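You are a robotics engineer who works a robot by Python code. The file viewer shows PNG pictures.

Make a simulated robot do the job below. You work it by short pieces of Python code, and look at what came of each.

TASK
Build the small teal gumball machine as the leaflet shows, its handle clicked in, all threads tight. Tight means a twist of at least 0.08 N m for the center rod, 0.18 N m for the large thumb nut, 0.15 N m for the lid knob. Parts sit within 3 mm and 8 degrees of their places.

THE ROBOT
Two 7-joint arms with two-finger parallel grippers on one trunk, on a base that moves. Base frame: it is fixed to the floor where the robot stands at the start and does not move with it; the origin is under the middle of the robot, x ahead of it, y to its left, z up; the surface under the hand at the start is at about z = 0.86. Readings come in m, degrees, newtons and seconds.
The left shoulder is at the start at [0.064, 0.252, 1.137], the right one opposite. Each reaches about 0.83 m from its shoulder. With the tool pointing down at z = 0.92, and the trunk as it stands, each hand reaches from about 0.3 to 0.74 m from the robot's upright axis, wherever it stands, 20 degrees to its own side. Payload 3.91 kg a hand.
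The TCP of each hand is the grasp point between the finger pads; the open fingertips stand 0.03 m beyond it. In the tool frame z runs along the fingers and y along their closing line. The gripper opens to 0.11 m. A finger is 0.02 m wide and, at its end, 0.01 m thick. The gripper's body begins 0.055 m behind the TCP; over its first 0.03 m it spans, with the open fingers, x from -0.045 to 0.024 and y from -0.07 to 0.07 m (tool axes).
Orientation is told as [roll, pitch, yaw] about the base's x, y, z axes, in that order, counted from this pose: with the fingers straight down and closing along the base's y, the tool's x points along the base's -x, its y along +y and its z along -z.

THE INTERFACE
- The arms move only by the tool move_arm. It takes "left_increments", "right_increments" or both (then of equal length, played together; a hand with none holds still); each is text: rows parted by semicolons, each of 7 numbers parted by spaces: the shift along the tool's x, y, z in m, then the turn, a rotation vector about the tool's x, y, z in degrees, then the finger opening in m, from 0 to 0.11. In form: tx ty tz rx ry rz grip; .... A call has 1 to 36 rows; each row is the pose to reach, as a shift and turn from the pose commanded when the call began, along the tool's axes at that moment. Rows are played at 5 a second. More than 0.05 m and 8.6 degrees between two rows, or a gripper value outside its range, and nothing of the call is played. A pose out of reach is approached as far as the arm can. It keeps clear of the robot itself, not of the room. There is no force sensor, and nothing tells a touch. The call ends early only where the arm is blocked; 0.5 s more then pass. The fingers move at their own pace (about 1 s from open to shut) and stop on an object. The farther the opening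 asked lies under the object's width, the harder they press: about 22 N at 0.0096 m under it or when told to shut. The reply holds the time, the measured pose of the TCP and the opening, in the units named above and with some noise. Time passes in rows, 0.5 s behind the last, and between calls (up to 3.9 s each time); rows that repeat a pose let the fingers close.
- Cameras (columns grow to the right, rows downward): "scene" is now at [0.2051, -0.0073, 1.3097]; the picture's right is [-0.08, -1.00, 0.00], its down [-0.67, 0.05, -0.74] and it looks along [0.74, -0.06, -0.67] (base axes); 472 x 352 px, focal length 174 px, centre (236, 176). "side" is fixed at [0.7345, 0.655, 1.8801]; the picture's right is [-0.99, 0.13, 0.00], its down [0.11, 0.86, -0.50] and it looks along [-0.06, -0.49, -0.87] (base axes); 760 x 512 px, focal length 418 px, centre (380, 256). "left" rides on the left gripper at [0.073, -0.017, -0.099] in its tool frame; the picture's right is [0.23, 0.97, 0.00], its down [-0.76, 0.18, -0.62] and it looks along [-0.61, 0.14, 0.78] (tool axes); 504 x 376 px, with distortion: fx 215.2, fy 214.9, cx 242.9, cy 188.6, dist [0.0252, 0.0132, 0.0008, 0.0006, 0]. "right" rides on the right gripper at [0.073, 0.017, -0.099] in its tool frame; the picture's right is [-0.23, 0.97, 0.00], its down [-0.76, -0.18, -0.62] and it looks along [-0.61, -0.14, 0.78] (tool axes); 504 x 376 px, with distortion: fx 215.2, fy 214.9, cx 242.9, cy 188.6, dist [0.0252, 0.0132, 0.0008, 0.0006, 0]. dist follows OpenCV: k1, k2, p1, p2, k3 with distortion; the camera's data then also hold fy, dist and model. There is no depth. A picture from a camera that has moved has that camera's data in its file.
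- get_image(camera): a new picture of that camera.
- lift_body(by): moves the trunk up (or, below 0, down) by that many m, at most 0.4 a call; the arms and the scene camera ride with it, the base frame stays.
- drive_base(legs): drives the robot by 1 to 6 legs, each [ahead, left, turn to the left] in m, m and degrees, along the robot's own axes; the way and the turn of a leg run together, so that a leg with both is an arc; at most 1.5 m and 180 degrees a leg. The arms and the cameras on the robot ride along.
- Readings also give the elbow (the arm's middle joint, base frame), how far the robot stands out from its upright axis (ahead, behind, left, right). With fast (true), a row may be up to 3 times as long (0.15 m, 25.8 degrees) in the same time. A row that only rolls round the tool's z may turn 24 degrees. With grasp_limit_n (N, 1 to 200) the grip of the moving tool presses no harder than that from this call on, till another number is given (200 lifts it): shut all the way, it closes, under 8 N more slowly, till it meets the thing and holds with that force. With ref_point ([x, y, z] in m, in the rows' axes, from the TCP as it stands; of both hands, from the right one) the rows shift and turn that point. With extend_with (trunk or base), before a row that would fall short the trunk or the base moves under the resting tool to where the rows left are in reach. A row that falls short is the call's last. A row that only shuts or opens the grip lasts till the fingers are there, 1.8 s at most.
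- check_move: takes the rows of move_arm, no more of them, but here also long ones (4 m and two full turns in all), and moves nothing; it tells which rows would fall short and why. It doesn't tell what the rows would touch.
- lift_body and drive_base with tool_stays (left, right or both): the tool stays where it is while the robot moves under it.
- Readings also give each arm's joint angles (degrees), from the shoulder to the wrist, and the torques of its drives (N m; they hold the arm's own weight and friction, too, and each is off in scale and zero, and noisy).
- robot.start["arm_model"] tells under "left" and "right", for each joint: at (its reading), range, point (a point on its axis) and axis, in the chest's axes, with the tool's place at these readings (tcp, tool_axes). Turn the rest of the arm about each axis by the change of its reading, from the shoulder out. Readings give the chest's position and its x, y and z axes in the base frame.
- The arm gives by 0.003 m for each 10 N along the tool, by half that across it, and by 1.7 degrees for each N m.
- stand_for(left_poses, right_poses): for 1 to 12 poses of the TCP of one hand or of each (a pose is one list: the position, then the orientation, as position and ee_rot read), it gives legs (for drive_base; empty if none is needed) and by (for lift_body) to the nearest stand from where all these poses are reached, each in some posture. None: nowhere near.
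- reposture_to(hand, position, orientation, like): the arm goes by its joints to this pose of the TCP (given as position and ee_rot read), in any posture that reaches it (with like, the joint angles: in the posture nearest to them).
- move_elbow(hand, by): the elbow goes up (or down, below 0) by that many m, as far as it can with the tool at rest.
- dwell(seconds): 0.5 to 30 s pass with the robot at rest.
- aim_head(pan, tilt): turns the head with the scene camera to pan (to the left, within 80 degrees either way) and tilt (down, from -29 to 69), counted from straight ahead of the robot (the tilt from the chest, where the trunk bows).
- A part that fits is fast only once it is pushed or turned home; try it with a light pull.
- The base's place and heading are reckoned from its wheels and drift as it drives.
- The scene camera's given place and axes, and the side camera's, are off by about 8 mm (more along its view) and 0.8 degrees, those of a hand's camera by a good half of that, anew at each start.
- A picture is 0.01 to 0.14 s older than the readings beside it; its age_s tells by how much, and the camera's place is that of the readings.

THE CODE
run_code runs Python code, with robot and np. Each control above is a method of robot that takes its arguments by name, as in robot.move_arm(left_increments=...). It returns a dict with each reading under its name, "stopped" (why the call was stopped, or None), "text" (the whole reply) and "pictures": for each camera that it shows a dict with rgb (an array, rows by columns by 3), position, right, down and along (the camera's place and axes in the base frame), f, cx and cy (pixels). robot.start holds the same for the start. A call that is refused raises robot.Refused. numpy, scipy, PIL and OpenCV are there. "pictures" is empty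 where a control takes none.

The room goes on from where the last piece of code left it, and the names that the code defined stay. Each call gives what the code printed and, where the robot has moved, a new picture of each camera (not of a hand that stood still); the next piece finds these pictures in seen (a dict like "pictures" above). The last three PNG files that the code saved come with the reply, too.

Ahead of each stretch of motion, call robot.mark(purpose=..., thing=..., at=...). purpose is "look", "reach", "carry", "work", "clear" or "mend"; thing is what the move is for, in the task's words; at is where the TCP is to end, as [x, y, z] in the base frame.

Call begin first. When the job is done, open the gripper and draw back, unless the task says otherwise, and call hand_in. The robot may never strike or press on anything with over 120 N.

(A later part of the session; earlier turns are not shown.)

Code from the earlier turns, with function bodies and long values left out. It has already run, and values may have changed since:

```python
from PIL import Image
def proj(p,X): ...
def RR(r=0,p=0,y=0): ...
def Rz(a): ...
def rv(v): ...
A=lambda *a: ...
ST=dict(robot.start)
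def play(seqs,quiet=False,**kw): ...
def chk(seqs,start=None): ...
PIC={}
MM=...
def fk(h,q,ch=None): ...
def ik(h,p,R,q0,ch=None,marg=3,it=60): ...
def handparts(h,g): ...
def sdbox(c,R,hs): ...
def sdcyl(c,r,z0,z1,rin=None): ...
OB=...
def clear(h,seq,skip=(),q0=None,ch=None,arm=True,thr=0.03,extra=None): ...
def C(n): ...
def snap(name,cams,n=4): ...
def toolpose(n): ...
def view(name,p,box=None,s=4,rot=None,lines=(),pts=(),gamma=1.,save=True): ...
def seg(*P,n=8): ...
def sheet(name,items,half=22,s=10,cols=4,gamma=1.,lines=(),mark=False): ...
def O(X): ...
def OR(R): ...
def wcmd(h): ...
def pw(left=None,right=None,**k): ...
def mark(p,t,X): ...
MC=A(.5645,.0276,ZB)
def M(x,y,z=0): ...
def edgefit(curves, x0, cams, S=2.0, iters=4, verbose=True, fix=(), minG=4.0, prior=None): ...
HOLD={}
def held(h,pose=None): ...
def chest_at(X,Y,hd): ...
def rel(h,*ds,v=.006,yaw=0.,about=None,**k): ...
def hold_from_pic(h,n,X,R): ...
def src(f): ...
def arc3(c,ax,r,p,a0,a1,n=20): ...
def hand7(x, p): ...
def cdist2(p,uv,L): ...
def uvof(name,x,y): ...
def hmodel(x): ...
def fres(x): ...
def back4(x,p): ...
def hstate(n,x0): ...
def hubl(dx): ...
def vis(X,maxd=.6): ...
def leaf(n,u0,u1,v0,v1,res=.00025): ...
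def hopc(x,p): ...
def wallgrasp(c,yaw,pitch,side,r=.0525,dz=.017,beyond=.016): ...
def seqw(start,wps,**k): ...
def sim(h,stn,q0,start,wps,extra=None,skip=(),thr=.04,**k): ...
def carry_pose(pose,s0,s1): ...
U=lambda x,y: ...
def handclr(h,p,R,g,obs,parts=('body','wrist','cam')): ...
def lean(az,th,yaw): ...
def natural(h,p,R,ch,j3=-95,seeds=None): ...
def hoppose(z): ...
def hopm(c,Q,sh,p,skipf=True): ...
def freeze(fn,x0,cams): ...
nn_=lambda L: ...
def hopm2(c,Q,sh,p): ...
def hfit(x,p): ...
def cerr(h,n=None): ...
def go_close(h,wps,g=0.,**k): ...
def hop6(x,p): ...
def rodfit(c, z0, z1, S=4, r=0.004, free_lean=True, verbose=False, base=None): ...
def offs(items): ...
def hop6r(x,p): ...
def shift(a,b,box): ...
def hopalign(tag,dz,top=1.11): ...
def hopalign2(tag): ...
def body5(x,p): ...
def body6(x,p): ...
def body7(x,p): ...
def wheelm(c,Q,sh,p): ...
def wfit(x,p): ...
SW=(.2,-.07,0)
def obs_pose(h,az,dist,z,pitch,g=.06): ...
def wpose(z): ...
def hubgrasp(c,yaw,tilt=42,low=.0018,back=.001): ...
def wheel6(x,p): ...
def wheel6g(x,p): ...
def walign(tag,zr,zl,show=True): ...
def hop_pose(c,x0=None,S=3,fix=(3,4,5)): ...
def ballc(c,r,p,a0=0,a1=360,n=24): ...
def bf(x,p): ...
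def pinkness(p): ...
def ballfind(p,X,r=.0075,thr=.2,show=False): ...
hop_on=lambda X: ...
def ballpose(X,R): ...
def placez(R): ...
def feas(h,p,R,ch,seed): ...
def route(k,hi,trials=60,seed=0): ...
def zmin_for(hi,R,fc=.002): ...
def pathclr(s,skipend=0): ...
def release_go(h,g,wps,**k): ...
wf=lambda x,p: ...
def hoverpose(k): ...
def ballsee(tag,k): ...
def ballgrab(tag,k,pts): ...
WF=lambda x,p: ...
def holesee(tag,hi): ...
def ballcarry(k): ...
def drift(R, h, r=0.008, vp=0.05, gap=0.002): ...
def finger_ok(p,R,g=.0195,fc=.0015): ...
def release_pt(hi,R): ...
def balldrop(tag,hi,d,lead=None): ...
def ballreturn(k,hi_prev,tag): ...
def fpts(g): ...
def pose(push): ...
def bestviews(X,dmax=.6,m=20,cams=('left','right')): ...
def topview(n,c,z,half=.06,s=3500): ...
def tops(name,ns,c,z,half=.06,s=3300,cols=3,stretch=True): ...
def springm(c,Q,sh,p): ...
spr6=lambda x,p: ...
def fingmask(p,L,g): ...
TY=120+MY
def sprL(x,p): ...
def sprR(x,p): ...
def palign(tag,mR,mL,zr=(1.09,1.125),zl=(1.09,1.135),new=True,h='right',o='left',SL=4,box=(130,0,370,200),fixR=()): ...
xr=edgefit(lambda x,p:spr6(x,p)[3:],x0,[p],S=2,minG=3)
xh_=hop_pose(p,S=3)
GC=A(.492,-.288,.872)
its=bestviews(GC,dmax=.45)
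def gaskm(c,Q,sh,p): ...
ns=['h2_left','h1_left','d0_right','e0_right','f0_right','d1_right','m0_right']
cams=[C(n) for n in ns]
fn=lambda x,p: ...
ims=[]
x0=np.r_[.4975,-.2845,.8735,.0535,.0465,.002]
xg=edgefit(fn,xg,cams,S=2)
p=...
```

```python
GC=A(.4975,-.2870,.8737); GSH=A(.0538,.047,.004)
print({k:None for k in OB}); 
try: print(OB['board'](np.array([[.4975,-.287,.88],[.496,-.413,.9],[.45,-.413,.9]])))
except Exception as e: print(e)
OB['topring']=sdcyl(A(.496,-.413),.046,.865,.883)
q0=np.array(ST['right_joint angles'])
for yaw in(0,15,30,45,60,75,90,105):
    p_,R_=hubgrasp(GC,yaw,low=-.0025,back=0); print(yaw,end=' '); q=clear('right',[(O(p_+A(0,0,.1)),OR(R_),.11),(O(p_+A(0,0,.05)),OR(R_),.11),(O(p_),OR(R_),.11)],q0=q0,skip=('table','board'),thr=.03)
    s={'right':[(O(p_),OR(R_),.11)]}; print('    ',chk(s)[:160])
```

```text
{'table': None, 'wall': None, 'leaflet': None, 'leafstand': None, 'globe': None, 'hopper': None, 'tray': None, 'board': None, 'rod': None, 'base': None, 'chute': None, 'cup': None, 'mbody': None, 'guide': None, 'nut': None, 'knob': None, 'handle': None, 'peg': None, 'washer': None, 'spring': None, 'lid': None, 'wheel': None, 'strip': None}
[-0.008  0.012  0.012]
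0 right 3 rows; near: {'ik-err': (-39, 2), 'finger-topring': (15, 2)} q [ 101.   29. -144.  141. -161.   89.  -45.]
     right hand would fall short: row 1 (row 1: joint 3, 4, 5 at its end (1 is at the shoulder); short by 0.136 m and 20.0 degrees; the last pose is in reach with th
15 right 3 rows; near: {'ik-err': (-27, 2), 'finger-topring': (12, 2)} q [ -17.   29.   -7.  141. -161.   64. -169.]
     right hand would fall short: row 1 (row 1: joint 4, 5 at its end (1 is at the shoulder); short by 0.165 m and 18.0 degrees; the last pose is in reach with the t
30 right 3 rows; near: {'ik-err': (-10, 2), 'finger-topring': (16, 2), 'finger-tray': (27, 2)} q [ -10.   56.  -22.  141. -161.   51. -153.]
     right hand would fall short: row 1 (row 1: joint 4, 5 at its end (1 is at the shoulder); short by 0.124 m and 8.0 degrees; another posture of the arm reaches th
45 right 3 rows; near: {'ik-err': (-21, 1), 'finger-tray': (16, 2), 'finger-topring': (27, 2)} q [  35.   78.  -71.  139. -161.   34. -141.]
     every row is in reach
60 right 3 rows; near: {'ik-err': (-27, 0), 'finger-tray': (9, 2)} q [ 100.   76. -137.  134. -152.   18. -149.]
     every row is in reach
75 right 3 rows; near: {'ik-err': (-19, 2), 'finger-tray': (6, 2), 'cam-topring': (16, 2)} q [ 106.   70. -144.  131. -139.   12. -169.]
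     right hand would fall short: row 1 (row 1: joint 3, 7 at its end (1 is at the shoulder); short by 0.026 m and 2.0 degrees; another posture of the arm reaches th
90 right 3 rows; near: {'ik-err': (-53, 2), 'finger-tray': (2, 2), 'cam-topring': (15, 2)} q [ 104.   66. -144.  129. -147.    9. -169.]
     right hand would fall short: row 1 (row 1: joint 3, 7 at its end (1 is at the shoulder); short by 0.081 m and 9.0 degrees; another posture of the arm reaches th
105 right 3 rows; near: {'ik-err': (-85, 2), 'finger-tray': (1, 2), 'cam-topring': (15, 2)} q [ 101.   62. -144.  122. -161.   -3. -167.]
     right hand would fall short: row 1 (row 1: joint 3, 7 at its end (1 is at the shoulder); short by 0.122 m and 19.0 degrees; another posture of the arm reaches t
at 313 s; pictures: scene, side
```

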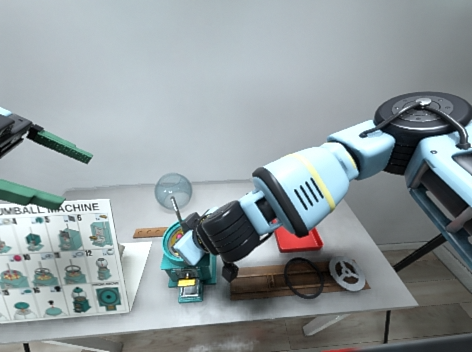

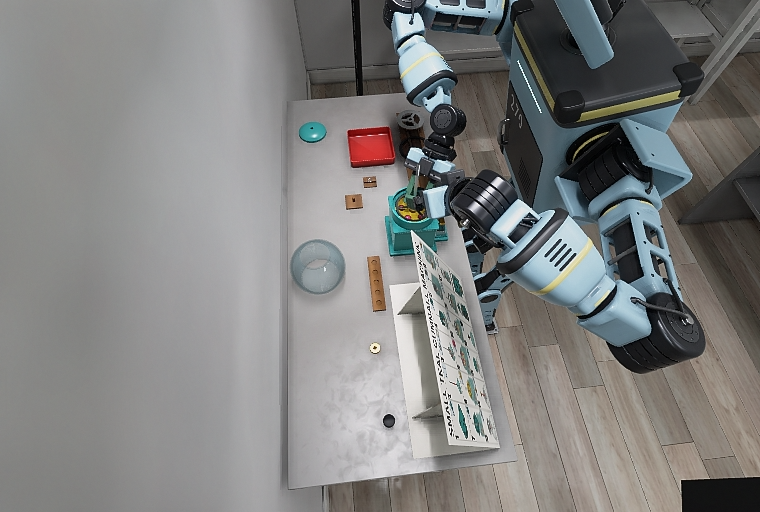

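```python
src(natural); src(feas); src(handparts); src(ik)
print('R sh',fk('right',np.array(ST['right_joint angles']))[2][1],'L sh',fk('left',np.array(ST['left_joint angles']))[2][1])
pc,Rc=wcmd('right')
for yaw in(-30,-50,-70):
    p_,R_=hubgrasp(GC,yaw,low=-.0025,back=0); print('R',yaw,end=' ')
    sim('right',SW,q0,(pc,Rc,.03),[(pc+A(-.02,-.06,.06),Rc,.05,.03),(p_+A(0,0,.08),R_,.11,.03),(p_,R_,.11,.02)],skip=('table','board','spring','wheel','hopper','rod'))
pl,Rl=wcmd('left'); ql=np.array(ST['left_joint angles'])
for yaw in(-30,-45,-60,-75,-90):
    p_,R_=hubgrasp(GC,yaw,low=-.0025,back=0); print('L',yaw,end=' ')
    sim('left',SW,ql,(pl,Rl,.1),[(A(.46,.05,1.2),RR(0,-42,-70),.1,.03),(A(.46,-.15,1.05),R_,.11,.03),(p_+A(0,0,.05),R_,.11,.03),(p_,R_,.11,.02)],skip=('table','board'))
```

```text
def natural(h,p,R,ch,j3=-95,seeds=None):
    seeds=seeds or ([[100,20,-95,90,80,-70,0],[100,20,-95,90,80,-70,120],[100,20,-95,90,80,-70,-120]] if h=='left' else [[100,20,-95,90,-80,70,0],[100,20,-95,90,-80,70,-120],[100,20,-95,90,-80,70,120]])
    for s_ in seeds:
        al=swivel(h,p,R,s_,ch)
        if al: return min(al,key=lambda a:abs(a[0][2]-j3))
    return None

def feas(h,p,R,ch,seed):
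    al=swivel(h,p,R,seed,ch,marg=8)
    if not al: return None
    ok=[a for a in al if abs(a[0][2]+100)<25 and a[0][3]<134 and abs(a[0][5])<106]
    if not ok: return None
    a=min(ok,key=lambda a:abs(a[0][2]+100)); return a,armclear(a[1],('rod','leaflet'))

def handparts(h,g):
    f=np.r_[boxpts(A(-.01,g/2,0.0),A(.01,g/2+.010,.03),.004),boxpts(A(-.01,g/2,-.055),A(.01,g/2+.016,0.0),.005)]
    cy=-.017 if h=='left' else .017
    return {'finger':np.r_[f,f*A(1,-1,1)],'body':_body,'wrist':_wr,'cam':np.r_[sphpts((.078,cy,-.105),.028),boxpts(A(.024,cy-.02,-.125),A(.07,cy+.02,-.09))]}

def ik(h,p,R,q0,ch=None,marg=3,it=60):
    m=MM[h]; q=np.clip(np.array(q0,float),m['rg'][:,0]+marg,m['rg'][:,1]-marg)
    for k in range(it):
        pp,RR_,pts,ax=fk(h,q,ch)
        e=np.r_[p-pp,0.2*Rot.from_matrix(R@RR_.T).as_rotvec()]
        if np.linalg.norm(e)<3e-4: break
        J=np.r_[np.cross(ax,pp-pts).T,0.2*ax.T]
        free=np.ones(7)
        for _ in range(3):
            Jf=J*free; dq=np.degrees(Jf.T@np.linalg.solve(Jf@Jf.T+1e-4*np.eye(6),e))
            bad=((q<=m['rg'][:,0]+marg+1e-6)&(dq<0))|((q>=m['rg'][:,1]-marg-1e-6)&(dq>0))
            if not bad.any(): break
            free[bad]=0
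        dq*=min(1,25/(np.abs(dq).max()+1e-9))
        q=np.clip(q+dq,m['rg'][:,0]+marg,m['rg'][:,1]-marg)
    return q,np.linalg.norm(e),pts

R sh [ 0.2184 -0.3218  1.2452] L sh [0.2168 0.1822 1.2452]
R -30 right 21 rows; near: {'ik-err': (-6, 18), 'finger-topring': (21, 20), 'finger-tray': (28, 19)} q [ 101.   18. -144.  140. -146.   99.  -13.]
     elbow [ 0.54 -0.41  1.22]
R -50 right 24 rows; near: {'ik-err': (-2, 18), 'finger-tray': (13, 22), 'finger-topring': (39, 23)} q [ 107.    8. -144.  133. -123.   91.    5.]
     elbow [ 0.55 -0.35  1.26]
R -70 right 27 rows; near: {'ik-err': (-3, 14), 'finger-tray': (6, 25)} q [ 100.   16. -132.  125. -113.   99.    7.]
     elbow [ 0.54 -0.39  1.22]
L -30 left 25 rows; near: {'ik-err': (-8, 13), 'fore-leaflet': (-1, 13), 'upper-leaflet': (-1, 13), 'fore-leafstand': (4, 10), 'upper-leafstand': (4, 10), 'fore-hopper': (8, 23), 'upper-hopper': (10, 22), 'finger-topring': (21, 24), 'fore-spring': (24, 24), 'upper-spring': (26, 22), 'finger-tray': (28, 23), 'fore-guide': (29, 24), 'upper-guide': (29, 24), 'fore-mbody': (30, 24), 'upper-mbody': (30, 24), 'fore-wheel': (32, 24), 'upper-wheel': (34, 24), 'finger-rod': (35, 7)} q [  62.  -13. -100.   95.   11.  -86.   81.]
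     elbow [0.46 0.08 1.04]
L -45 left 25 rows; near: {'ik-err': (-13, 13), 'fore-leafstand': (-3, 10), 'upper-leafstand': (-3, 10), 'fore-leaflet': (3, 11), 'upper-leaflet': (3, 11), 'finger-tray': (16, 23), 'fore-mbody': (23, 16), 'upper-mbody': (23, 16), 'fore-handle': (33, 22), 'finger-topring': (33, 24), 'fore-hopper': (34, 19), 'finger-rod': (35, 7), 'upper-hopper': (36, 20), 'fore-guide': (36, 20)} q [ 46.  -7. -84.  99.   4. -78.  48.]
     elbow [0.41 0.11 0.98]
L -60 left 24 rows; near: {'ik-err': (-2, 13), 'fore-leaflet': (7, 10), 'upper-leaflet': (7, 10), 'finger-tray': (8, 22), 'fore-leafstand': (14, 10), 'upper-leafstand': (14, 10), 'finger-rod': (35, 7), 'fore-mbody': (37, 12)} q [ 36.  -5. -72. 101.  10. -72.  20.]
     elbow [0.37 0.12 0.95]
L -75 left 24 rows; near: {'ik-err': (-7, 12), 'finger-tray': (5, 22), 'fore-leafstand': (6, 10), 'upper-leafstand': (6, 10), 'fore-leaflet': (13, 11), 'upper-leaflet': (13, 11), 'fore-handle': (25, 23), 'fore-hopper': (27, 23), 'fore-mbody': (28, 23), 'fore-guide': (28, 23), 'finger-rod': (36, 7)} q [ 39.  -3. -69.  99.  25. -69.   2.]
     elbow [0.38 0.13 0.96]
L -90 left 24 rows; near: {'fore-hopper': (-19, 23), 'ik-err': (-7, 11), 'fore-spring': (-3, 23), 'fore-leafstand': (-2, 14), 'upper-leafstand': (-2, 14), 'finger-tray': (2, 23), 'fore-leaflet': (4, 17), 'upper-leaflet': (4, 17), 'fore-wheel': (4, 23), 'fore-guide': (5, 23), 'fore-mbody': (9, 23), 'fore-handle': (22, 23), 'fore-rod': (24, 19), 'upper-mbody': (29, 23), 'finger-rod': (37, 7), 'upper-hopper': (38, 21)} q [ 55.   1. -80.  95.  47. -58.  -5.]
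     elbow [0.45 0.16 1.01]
at 313 s; pictures: none, as the robot has not moved
```

```python
def topgrasp(c,yaw,tilt=50,low=0.):
    R=RR(0,tilt,yaw); return np.array(c)+A(0,0,low)-R@A(-.01,0,.03),R
ch=chest_at(*SW)
for tilt in(46,52,58):
  p_,R_=topgrasp(A(MC[0],MC[1],1.01),-70,tilt); X={k:v@R_.T+p_ for k,v in handparts('right',.108).items()}; 
  print(tilt,{k:round((np.hypot(v[:,0]-MC[0],v[:,1]-MC[1]).min()-.004)*1e3) for k,v in X.items()})
for yaw in(-130,-110,-90,-70,-50,-30,-10):
    out=[]
    for c_ in(GC,GC+A(0,0,.1),A(MC[0],MC[1],1.18),A(MC[0],MC[1],1.01)):
        p_,R_=topgrasp(c_,yaw,52); a=natural('right',p_,R_,ch,-100)
        out.append(None if a is None else np.round(a[0]).astype(int).tolist())
    print(yaw,out)
print(MM['right']['rg'])
```

```text
46 {'finger': 50, 'body': 34, 'wrist': 62, 'cam': 9}
52 {'finger': 50, 'body': 42, 'wrist': 76, 'cam': 24}
58 {'finger': 50, 'body': 50, 'wrist': 88, 'cam': 38}
-130 [[5, 78, -43, 135, -159, 18, 27], None, [130, 18, -99, 128, -122, 52, 81], [91, 18, -99, 127, -155, 65, 73]]
-110 [[62, 80, -97, 127, -74, 13, -60], [84, 90, -103, 138, -77, 24, -45], [129, 24, -102, 124, -106, 32, 47], [95, 25, -101, 123, -140, 40, 49]]
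-90 [[69, 75, -98, 117, -53, 34, -88], [86, 83, -100, 128, -54, 42, -74], [123, 26, -100, 114, -64, 31, -10], [93, 26, -98, 113, -98, 31, -4]]
-70 [[74, 68, -98, 108, -51, 53, -99], [90, 74, -101, 118, -48, 59, -89], [120, 22, -100, 101, -35, 45, -52], [97, 22, -100, 100, -56, 39, -54]]
-50 [[76, 59, -97, 100, -53, 71, -107], [90, 65, -99, 110, -47, 75, -99], [118, 14, -99, 85, -24, 65, -74], [99, 14, -102, 85, -38, 58, -81]]
-30 [[78, 50, -97, 93, -57, 85, -116], [91, 55, -99, 103, -49, 89, -108], [117, 4, -102, 68, -19, 86, -92], [96, 4, -98, 67, -39, 81, -96]]
-10 [[80, 41, -98, 89, -62, 96, -125], [92, 46, -100, 99, -53, 100, -118], [114, -9, -100, 48, -23, 109, -105], [96, -10, -102, 47, -39, 101, -114]]
[[ -66.  170.]
 [ -23.  147.]
 [-147.  147.]
 [   2.  144.]
 [-164.  164.]
 [-115.  115.]
 [-172.  172.]]
at 313 s; pictures: none, as the robot has not moved
```

```python
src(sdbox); print(OB['tray'].__closure__[0].cell_contents,[c.cell_contents for c in OB['tray'].__closure__]); print([c.cell_contents for c in OB['board'].__closure__])
for tilt in(46,50):
  for yaw in(-110,-90,-70,-50,-30,-10,10,30):
    p_,R_=topgrasp(GC,yaw,tilt,-.0025); a=natural('right',p_,R_,ch,-100); print(tilt,yaw,end=' ')
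    clear('right',[(O(p_),OR(R_),.11)],q0=a[0] if a else q0,skip=('table','board'),thr=.03)
tops('v1',['p0_scene','m0_right','h1_right','d0_right'],A(.55,-.33),.88,half=.16,s=1800,cols=2,stretch=False)
```

```text
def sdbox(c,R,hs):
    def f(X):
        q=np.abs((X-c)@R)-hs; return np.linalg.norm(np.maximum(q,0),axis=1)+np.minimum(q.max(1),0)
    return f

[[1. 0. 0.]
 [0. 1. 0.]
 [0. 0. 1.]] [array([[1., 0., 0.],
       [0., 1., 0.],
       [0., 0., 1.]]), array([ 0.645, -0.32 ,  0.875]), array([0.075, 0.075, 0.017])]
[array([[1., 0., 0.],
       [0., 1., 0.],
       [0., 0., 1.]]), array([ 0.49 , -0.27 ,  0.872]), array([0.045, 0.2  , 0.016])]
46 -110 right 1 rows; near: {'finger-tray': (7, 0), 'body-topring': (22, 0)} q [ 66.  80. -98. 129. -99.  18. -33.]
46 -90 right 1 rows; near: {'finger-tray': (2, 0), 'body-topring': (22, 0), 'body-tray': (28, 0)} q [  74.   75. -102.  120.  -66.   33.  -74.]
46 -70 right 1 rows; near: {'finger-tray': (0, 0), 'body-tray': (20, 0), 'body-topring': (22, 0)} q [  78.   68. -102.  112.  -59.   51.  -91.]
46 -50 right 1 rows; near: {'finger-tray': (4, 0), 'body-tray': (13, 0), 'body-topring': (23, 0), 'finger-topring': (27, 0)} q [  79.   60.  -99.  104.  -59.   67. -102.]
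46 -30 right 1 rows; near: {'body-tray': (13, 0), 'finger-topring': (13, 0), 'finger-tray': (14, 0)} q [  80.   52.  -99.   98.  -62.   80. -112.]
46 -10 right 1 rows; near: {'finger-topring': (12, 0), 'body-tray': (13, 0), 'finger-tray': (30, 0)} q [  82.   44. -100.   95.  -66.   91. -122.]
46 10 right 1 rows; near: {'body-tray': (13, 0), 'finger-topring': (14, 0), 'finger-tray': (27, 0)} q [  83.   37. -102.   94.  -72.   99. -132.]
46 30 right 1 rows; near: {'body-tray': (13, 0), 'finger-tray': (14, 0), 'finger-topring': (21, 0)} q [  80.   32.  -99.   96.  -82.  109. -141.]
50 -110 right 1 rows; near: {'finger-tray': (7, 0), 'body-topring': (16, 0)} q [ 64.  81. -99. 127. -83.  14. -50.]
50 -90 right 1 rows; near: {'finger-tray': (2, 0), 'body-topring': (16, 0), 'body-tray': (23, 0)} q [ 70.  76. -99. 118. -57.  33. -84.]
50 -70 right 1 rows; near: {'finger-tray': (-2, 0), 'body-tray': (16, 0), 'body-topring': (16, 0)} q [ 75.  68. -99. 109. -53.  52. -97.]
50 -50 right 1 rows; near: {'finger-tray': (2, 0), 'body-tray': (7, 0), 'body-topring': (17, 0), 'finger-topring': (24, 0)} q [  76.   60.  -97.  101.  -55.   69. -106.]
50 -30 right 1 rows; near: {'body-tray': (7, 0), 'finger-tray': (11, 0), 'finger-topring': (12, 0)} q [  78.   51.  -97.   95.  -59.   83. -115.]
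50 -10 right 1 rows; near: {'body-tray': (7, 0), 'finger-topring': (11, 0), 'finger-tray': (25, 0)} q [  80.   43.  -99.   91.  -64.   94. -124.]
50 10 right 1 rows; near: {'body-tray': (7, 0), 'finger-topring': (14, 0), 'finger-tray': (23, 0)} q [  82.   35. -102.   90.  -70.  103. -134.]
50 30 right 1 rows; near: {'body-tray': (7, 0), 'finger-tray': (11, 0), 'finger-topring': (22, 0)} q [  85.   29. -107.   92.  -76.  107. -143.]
at 313 s; pictures: v1.png
```

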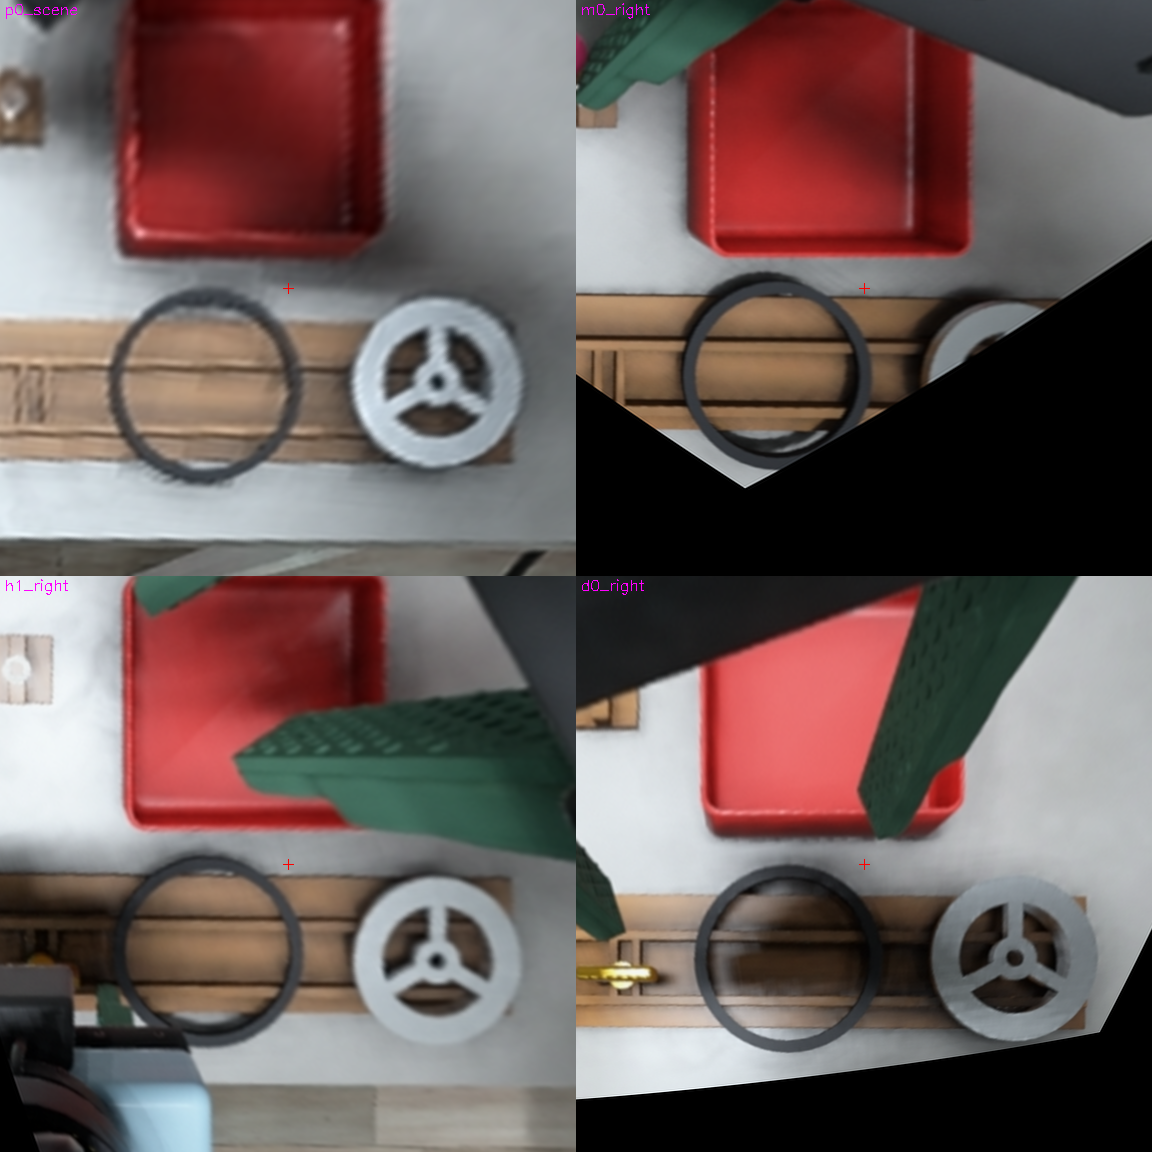

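```python
OB['board']=sdbox(A(.497,-.27,.865),np.eye(3),A(.04,.2,.005)); GY=-22; GT=47
pc,Rc=wcmd('right'); pg,Rg=topgrasp(GC,GY,GT,-.0028)
wp=[(pc-Rc[:,2]*.05,Rc,.03,.02),(A(.50,-.10,1.08),RR(0,-20,35),.05,.035),(A(.51,-.23,1.02),RR(0,25,0),.09,.035),(pg+A(0,0,.055),Rg,.11,.03),(pg+A(0,0,.016),Rg,.11,.014)]
s=pw(None,wp,w=7.5); clear('right',s['right'],skip=('table',),thr=.03); c=chk(s); print(c); assert 'every row' in c
mark('reach','gasket',pg); play(s)
snap('g0',['right','left','scene'],n=6)
p=C('g0_right'); view('v1',p,(110,30,400,240),s=4,rot=True,lines=gaskm(GC,np.eye(3),GSH,p))
p=C('g0_left'); u_=proj(p,M(0,0,.11)); view('v2',p,(u_[0]-70,0,u_[0]+70,u_[1]+60),s=7,rot=True)
```

```text
right 23 rows; near: {'finger-spring': (8, 0), 'finger-rod': (10, 0), 'finger-wheel': (12, 0), 'finger-board': (17, 22), 'body-rod': (18, 0), 'finger-topring': (22, 22), 'finger-hopper': (23, 0), 'body-tray': (27, 22)} q [  99.   45. -122.   97.  -50.   76. -123.]
every row is in reach
right pos [ 0.5098 -0.2939  0.9133] rot [0.1, 47.2, -22.2] grip 0.108 | err mm [-1.2  1.3 -1.4] deg [ 0.14  0.16 -0.23]
   q [97.0, 45.7, -120.5, 97.6, -50.9, 76.3, -122.2] tau [13.62, -0.57, 7.12, 0.8, 0.48, 0.14, 0.02] elbow [0.4676, -0.5426, 1.2108]
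   t 318.3 base [0.199, -0.0714, 0.4] chest [0.1979, -0.0698, 1.2493] trunk [-0.498, 0.016]
at 318 s; pictures: scene, right, side, v1.png, v2.png
```

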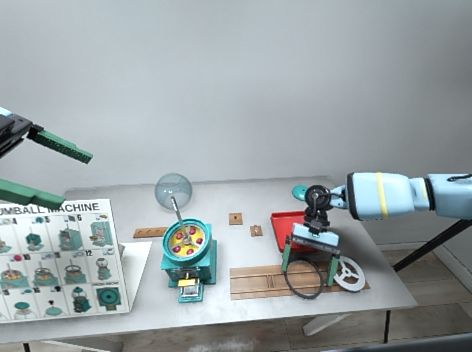

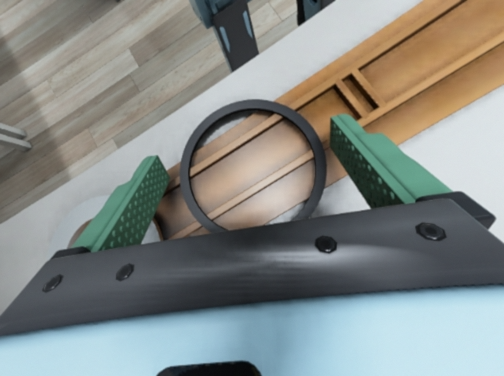

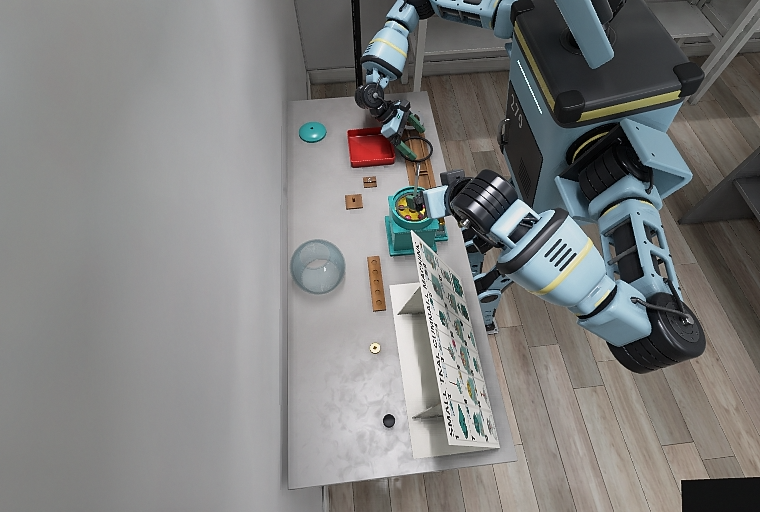

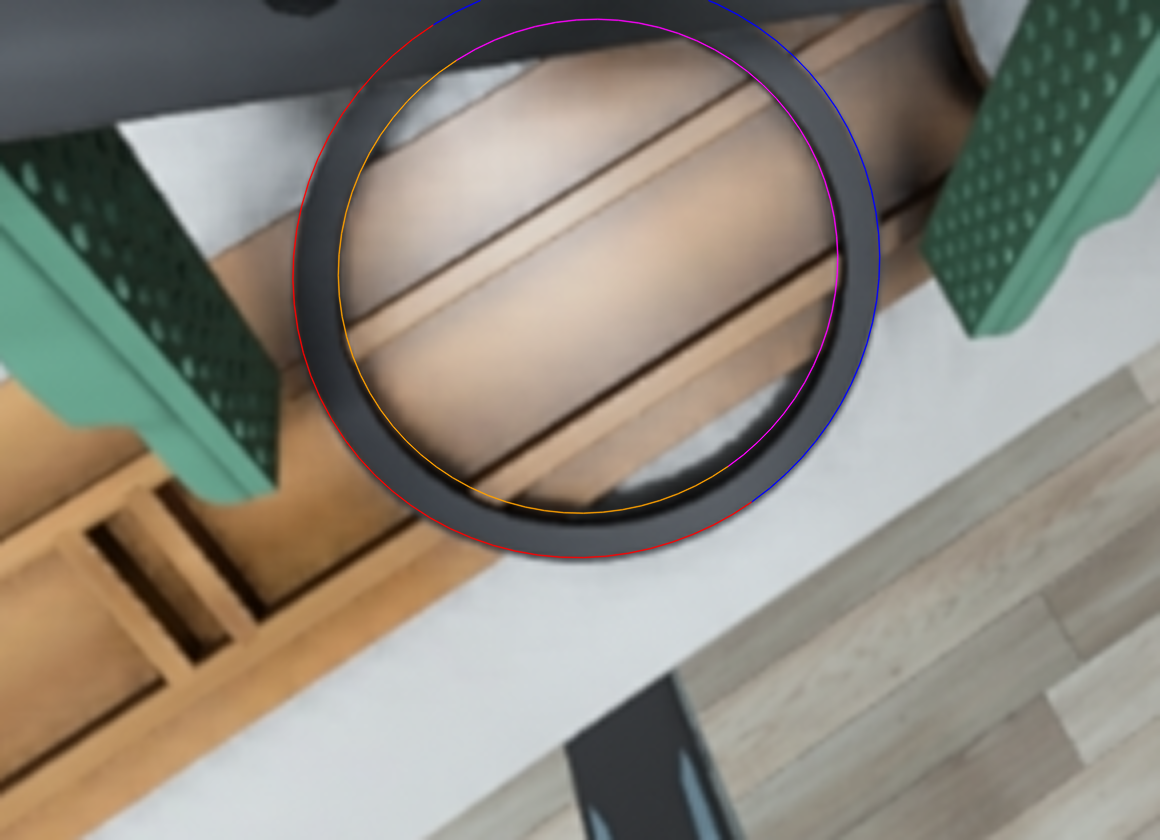

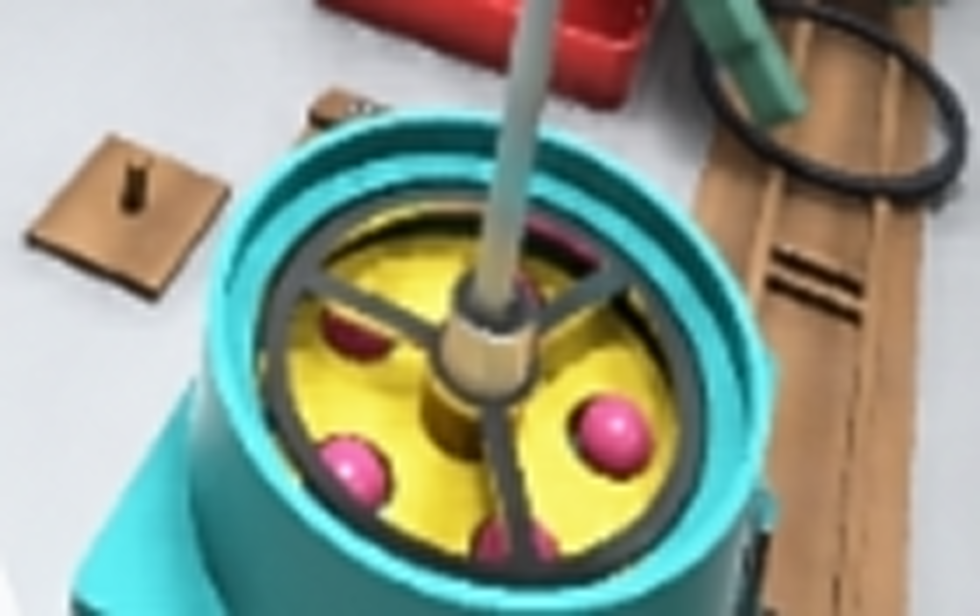

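```python
p=C('g0_right'); pt,Rt=toolpose('g0_right')
def gtop(x,p):
    c=x[:3]; R_=rv([x[5],x[6],0]); u=Rz(GY+180)
    arc=lambda r,a0,a1,n:c+(np.c_[np.cos(np.radians(np.linspace(a0,a1,n))),np.sin(np.radians(np.linspace(a0,a1,n))),np.zeros(n)]*r)@(R_@u).T
    return [arc(x[3],-115,115,80)]
xg=edgefit(gtop,np.r_[GC,.0538,.047,0,0],[p],S=2,fix=(2,4,5,6))
xg2=edgefit(gtop,np.r_[GC,.0538,.047,0,0],[p],S=2,fix=(3,4,5,6))
print(robot.start.keys()); print({k:v for k,v in ST.items() if 'open' in k or 'grip' in k})
def padl(x,p):
    L=[]
    for s_,y in((1,x[0]),(-1,x[1])):
        L+= [pt+seg(A(-x[2],s_*y,x[3]-.022),A(-x[2],s_*y,x[3]-.002),n=14)@Rt.T, pt+seg(A(-x[2]+.002,s_*y,x[3]),A(x[2]-.002,s_*y,x[3]),n=12)@Rt.T]
    return L
xp=edgefit(padl,[.054,.054,.01,.03],[p],S=2.5,fix=(2,))
xp=edgefit(padl,[.054,.054,.01,.03],[p],S=2.5)
ims=[]
for s_ in(1,-1):
    u=proj(p,pt+Rt@A(0,s_*.054,.03)); ims.append(view('t',p,(u[0]-25,u[1]-25,u[0]+25,u[1]+30),s=12,rot=True,lines=padl(xp,p)+gtop(xg,p),save=False))
Image.fromarray(np.concatenate([i[:640,:590] for i in ims],1)).save('v1.png')
```

```text
[ 0.4968 -0.2867  0.8737  0.054   0.047   0.      0.    ] n 79 med 0.09
[ 0.4969 -0.2867  0.8743  0.0538  0.047   0.      0.    ] n 79 med 0.09
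dict_keys(['stopped', 'text', 'time_s', 'left_position', 'left_ee_rot', 'left_grip_width', 'left_joint angles', 'left_joint torques', 'left_elbow', 'right_position', 'right_ee_rot', 'right_grip_width', 'right_joint angles', 'right_joint torques', 'right_elbow', 'trunk travel left (down, up)', 'robot x, y, heading', 'stands out', 'chest position', 'chest axes', 'head pan, tilt', 'pictures', 'arm_model'])
{'left_grip_width': 0.1004, 'right_grip_width': 0.108}
[0.0546 0.0545 0.01   0.0293] n 52 med 0.12
[0.0565 0.0578 0.0137 0.0352] n 51 med 0.12
at 318 s; pictures: v1.png
```

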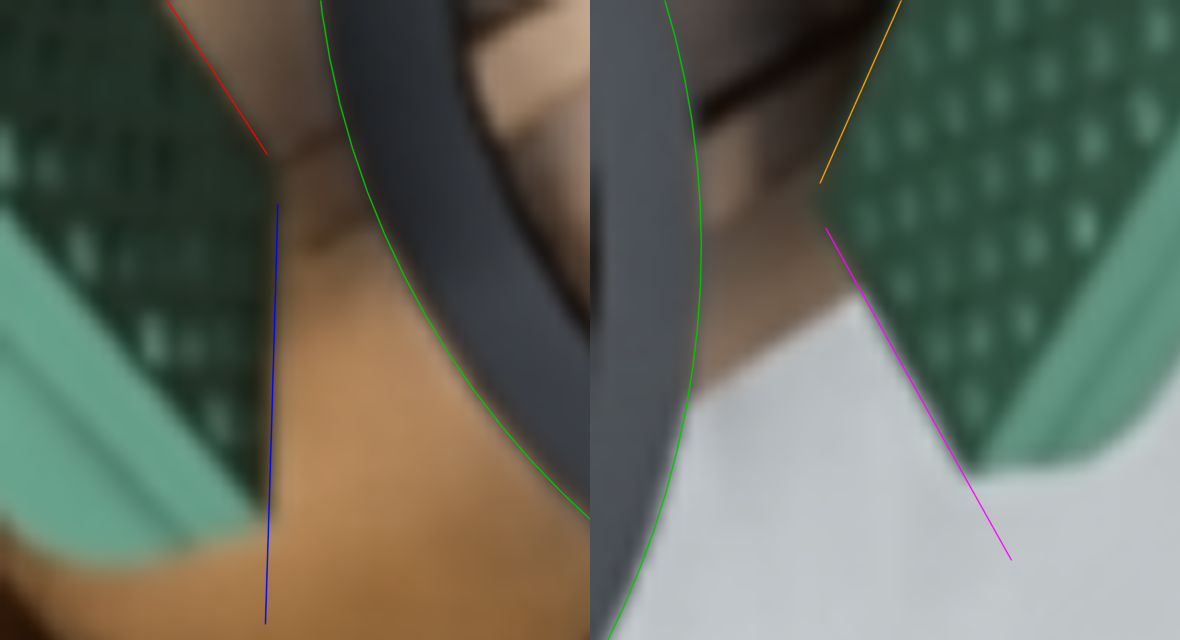

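```python
print(robot.start['left_grip_width'],robot.start['right_grip_width'])
print(sorted([(round(PIC[n]['st']['right_grip_width'],4),n) for n in PIC if 'st' in PIC[n] and PIC[n]['st'].get('right_grip_width',0)>.1])[-12:])
print(sorted([(round(PIC[n]['st']['left_grip_width'],4),n) for n in PIC if 'st' in PIC[n] and PIC[n]['st'].get('left_grip_width',0)>.101])[-12:])
r=robot.get_image(camera='right'); print(r['text'][:1500])
```

```text
0.1101 0.1099
[(0.1099, 'a0_scene'), (0.1099, 'l1_left'), (0.1099, 'l2_left'), (0.1099, 's0_left'), (0.1099, 's0_right'), (0.1099, 's0_scene'), (0.1099, 's0_side'), (0.1099, 's1_left'), (0.1099, 's1_right'), (0.1099, 's1_scene'), (0.1099, 's2_left'), (0.1099, 's2_scene')]
[(0.1101, 'a6_right'), (0.1101, 'l1_left'), (0.1101, 'l2_left'), (0.1101, 's0_left'), (0.1101, 's0_right'), (0.1101, 's0_scene'), (0.1101, 's0_side'), (0.1101, 's1_left'), (0.1101, 's1_right'), (0.1101, 's1_scene'), (0.1101, 's2_left'), (0.1101, 's2_scene')]
taken
at 318 s; pictures: none, as the robot has not moved
```

```python
pc,Rc=wcmd('right'); cen=pt+Rt@A(-.01,0,.0293); d=A(xg[0],xg[1],.874+.002)-cen; print(d*1e3)
rel('right',d,v=.006)
def gsee(tag):
    snap(tag,['right'],n=6); p=C(tag+'_right'); pt,Rt=toolpose(tag+'_right'); globals().update(pt=pt,Rt=Rt)
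    x=edgefit(gtop,np.r_[xg[:3],.0539,.047,0,0],[p],S=3,fix=(3,4,5,6),verbose=False); x=edgefit(gtop,x,[p],S=1.5,fix=(3,4,5,6))
    xp=edgefit(padl,[.055,.055,.01,.0293],[p],S=2,fix=(2,3)); cen=pt+Rt@A(-.01,(xp[0]-xp[1])/2,.0293); print('ring top - corner mid',(x[:3]-cen)*1e3,'lateral',(x[:3]-cen)@Rt[:,1]*1e3)
    view('v1',p,(130,60,380,240),s=5,rot=True,lines=padl(xp,p)+gtop(x,p),gamma=.8); return x,x[:3]-cen
xg1,dg=gsee('g1')
```

```text
[  1.1921  -0.268  -10.9757]
right pos [ 0.511  -0.2932  0.9021] rot [0.1, 47.1, -22.3] grip 0.108 | err mm [-1.2  2.3 -1.6] deg [ 0.1   0.07 -0.33]
   q [96.4, 44.5, -121.8, 96.0, -50.5, 75.2, -123.7] tau [14.29, 0.17, 7.1, 1.32, 0.53, 0.24, 0.09] elbow [0.47, -0.5392, 1.2107]
   t 319.4 base [0.199, -0.0714, 0.4] chest [0.1976, -0.0698, 1.2497] trunk [-0.498, 0.016]
[ 0.4956 -0.286   0.875   0.0539  0.047   0.      0.    ] n 77 med 0.09
[0.0546 0.0544 0.01   0.0293] n 51 med 0.18
ring top - corner mid [ 0.0037 -0.1345 -1.6253] lateral -0.12658038630480972
at 319 s; pictures: scene, right, side, v1.png
```

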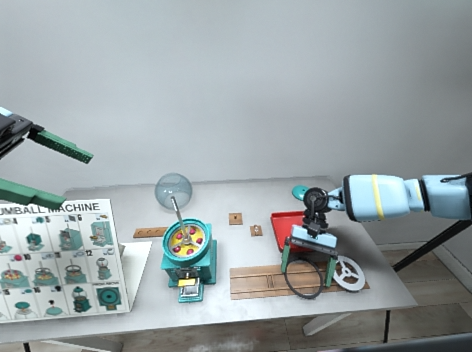

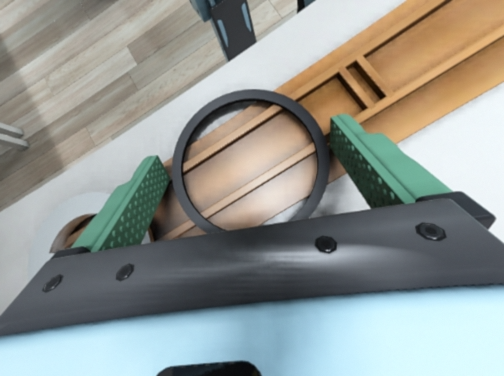

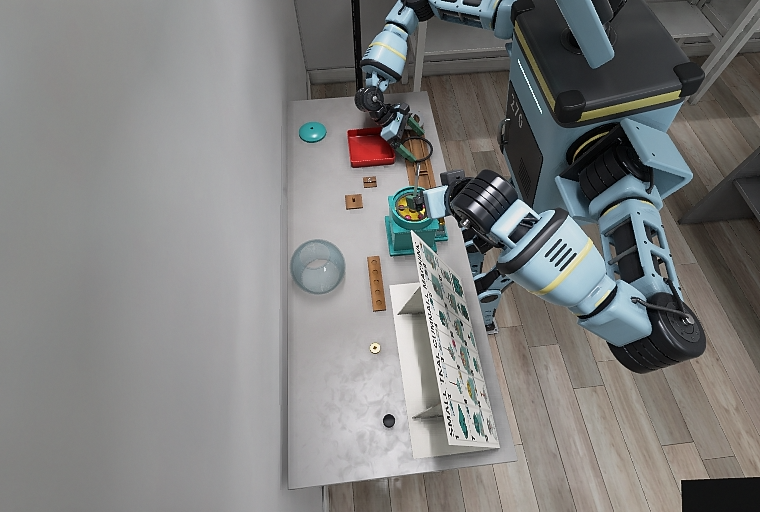

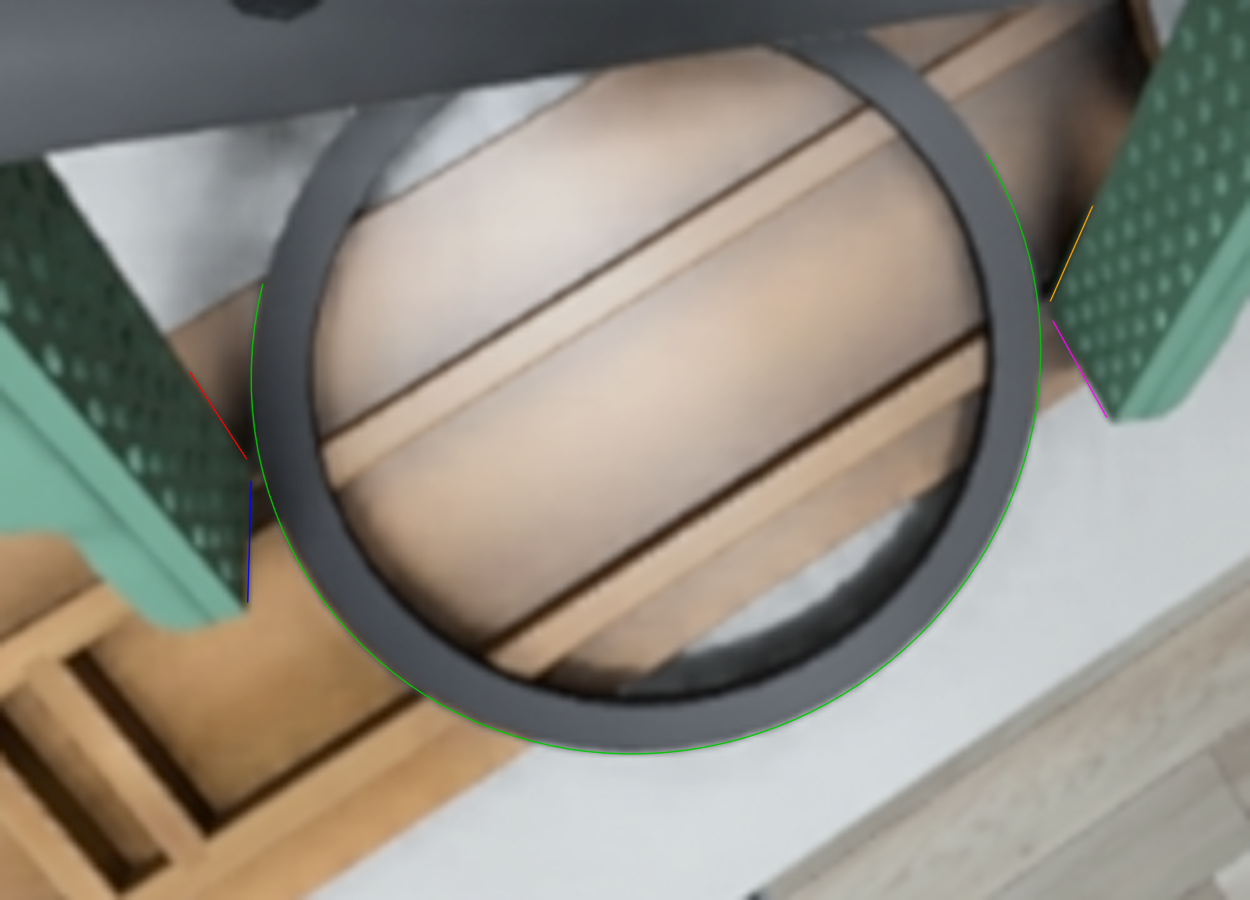

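```python
pc,Rc=wcmd('right'); d=A(dg[0],dg[1],dg[2]-.0029)
go_close('right',[(pc+d,Rc,None,.0025)],g=.102)
xg2,dg2=gsee('g2')
```

```text
right pos [ 0.5113 -0.2943  0.899 ] rot [-0.1, 47.2, -22.4] grip 0.1071 | err mm [-0.9  1.3 -0.2] deg [ 0.01  0.21 -0.28]
   q [95.8, 44.2, -121.8, 95.3, -50.6, 75.2, -123.9] tau [13.43, 0.09, 6.69, 0.65, 0.2, -0.11, -0.02] elbow [0.475, -0.5371, 1.2063]
   t 320.8 base [0.199, -0.0715, 0.4] chest [0.1973, -0.0698, 1.2497] trunk [-0.498, 0.016]
[ 0.4976 -0.2867  0.8749  0.0539  0.047   0.      0.    ] n 78 med 0.08
[0.0541 0.054  0.01   0.0293] n 46 med 0.21
ring top - corner mid [ 0.1031 -0.1401  2.5747] lateral -0.09187406196292802
at 321 s; pictures: scene, right, side, v1.png
```

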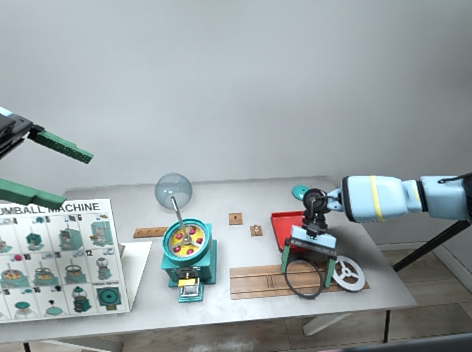

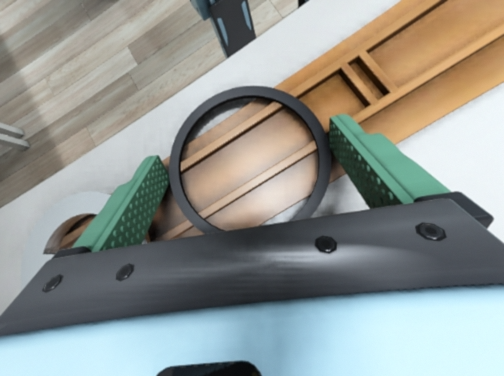

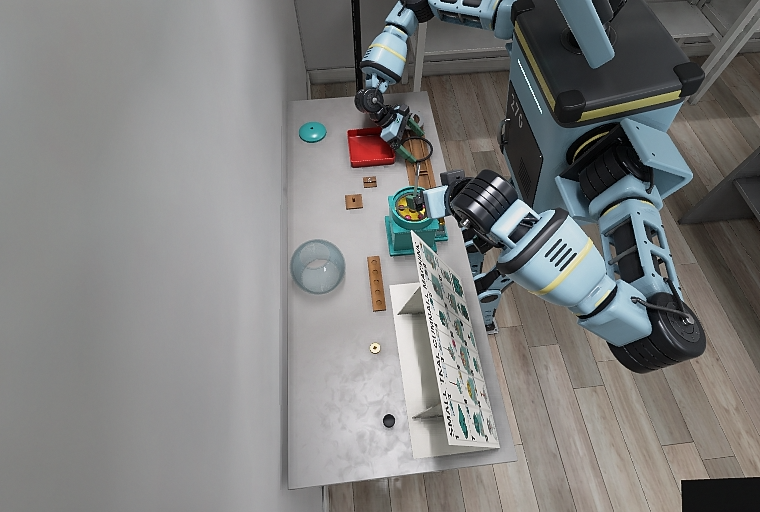

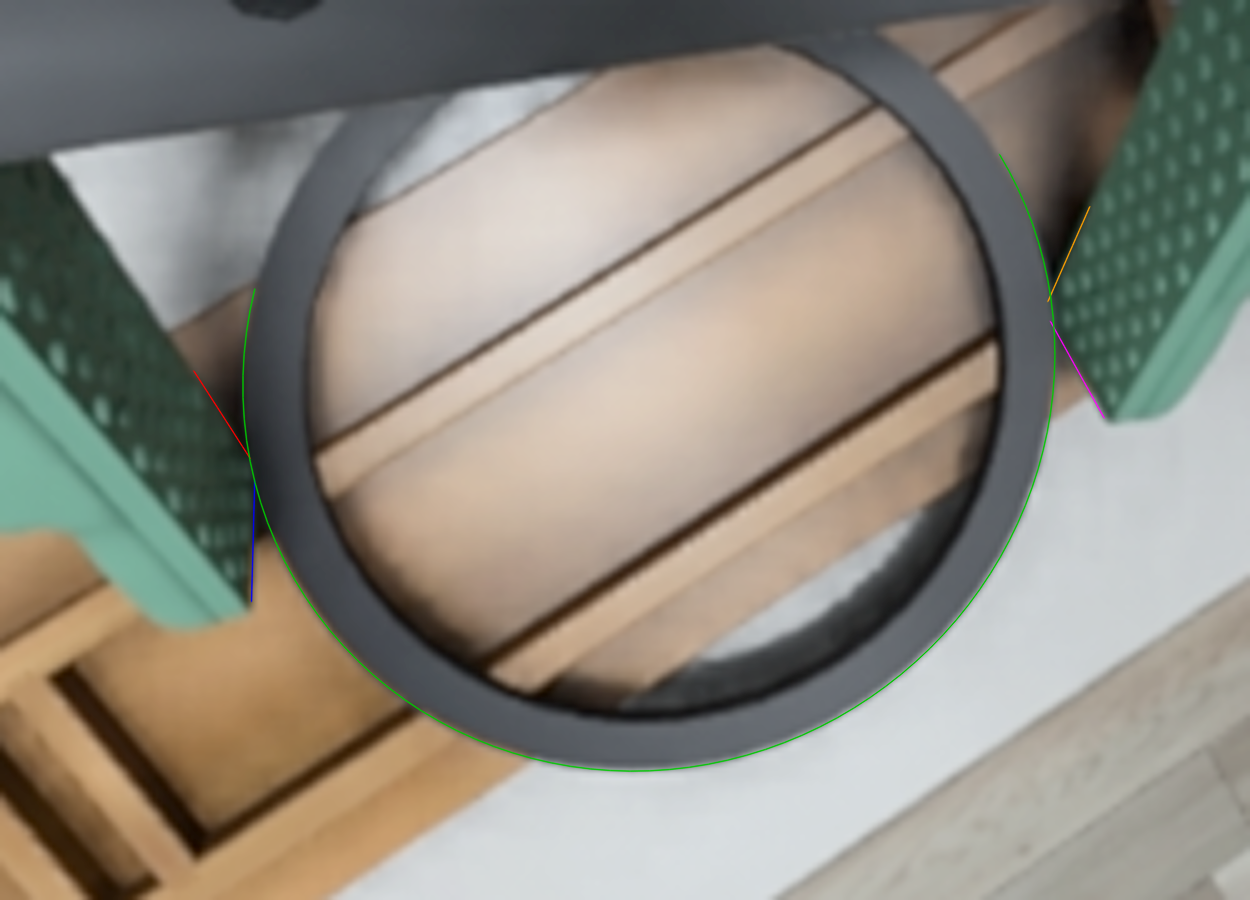

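```python
hold_from_pic('right','g2_right',xg2[:3],np.eye(3)); H0=HOLD['right']
mark('carry','gasket',topgrasp(A(MC[0],MC[1],1.0125),-65,GT,-.0026)[0])
rel('right',A(0,0,.03),v=.01)
snap('g3',['right','scene'],n=6); p=C('g3_right'); X,R=held('right',toolpose('g3_right'))
def gfull(x,p):
    return gaskm(x[:3],rv([x[3],x[4],0]),(.0539,.047,.004),p)
x=edgefit(gtop,np.r_[X,.0539,.047,0,0],[p],S=2,fix=(3,4)); print((x[:3]-X)*1e3)
view('v1',p,(130,60,380,240),s=5,rot=True,lines=gtop(np.r_[X,.0539,.047,0,0],p),gamma=.8)
```

```text
right pos [ 0.5121 -0.295   0.9278] rot [0.0, 47.1, -22.2] grip 0.1071 | err mm [-0.1  0.6 -1.4] deg [ 0.04  0.09 -0.16]
   q [98.9, 46.4, -120.6, 98.9, -50.1, 77.3, -121.4] tau [14.22, 0.07, 7.24, 0.91, 0.54, 0.19, 0.09] elbow [0.4661, -0.5439, 1.2211]
   t 322.2 base [0.199, -0.0714, 0.4] chest [0.1976, -0.0699, 1.2497] trunk [-0.498, 0.016]
[ 0.4962 -0.286   0.9038  0.0539  0.047   0.3732 -0.6957] n 78 med 0.09
[-0.2856 -0.1485  0.0153]
at 322 s; pictures: scene, right, side, v1.png
```

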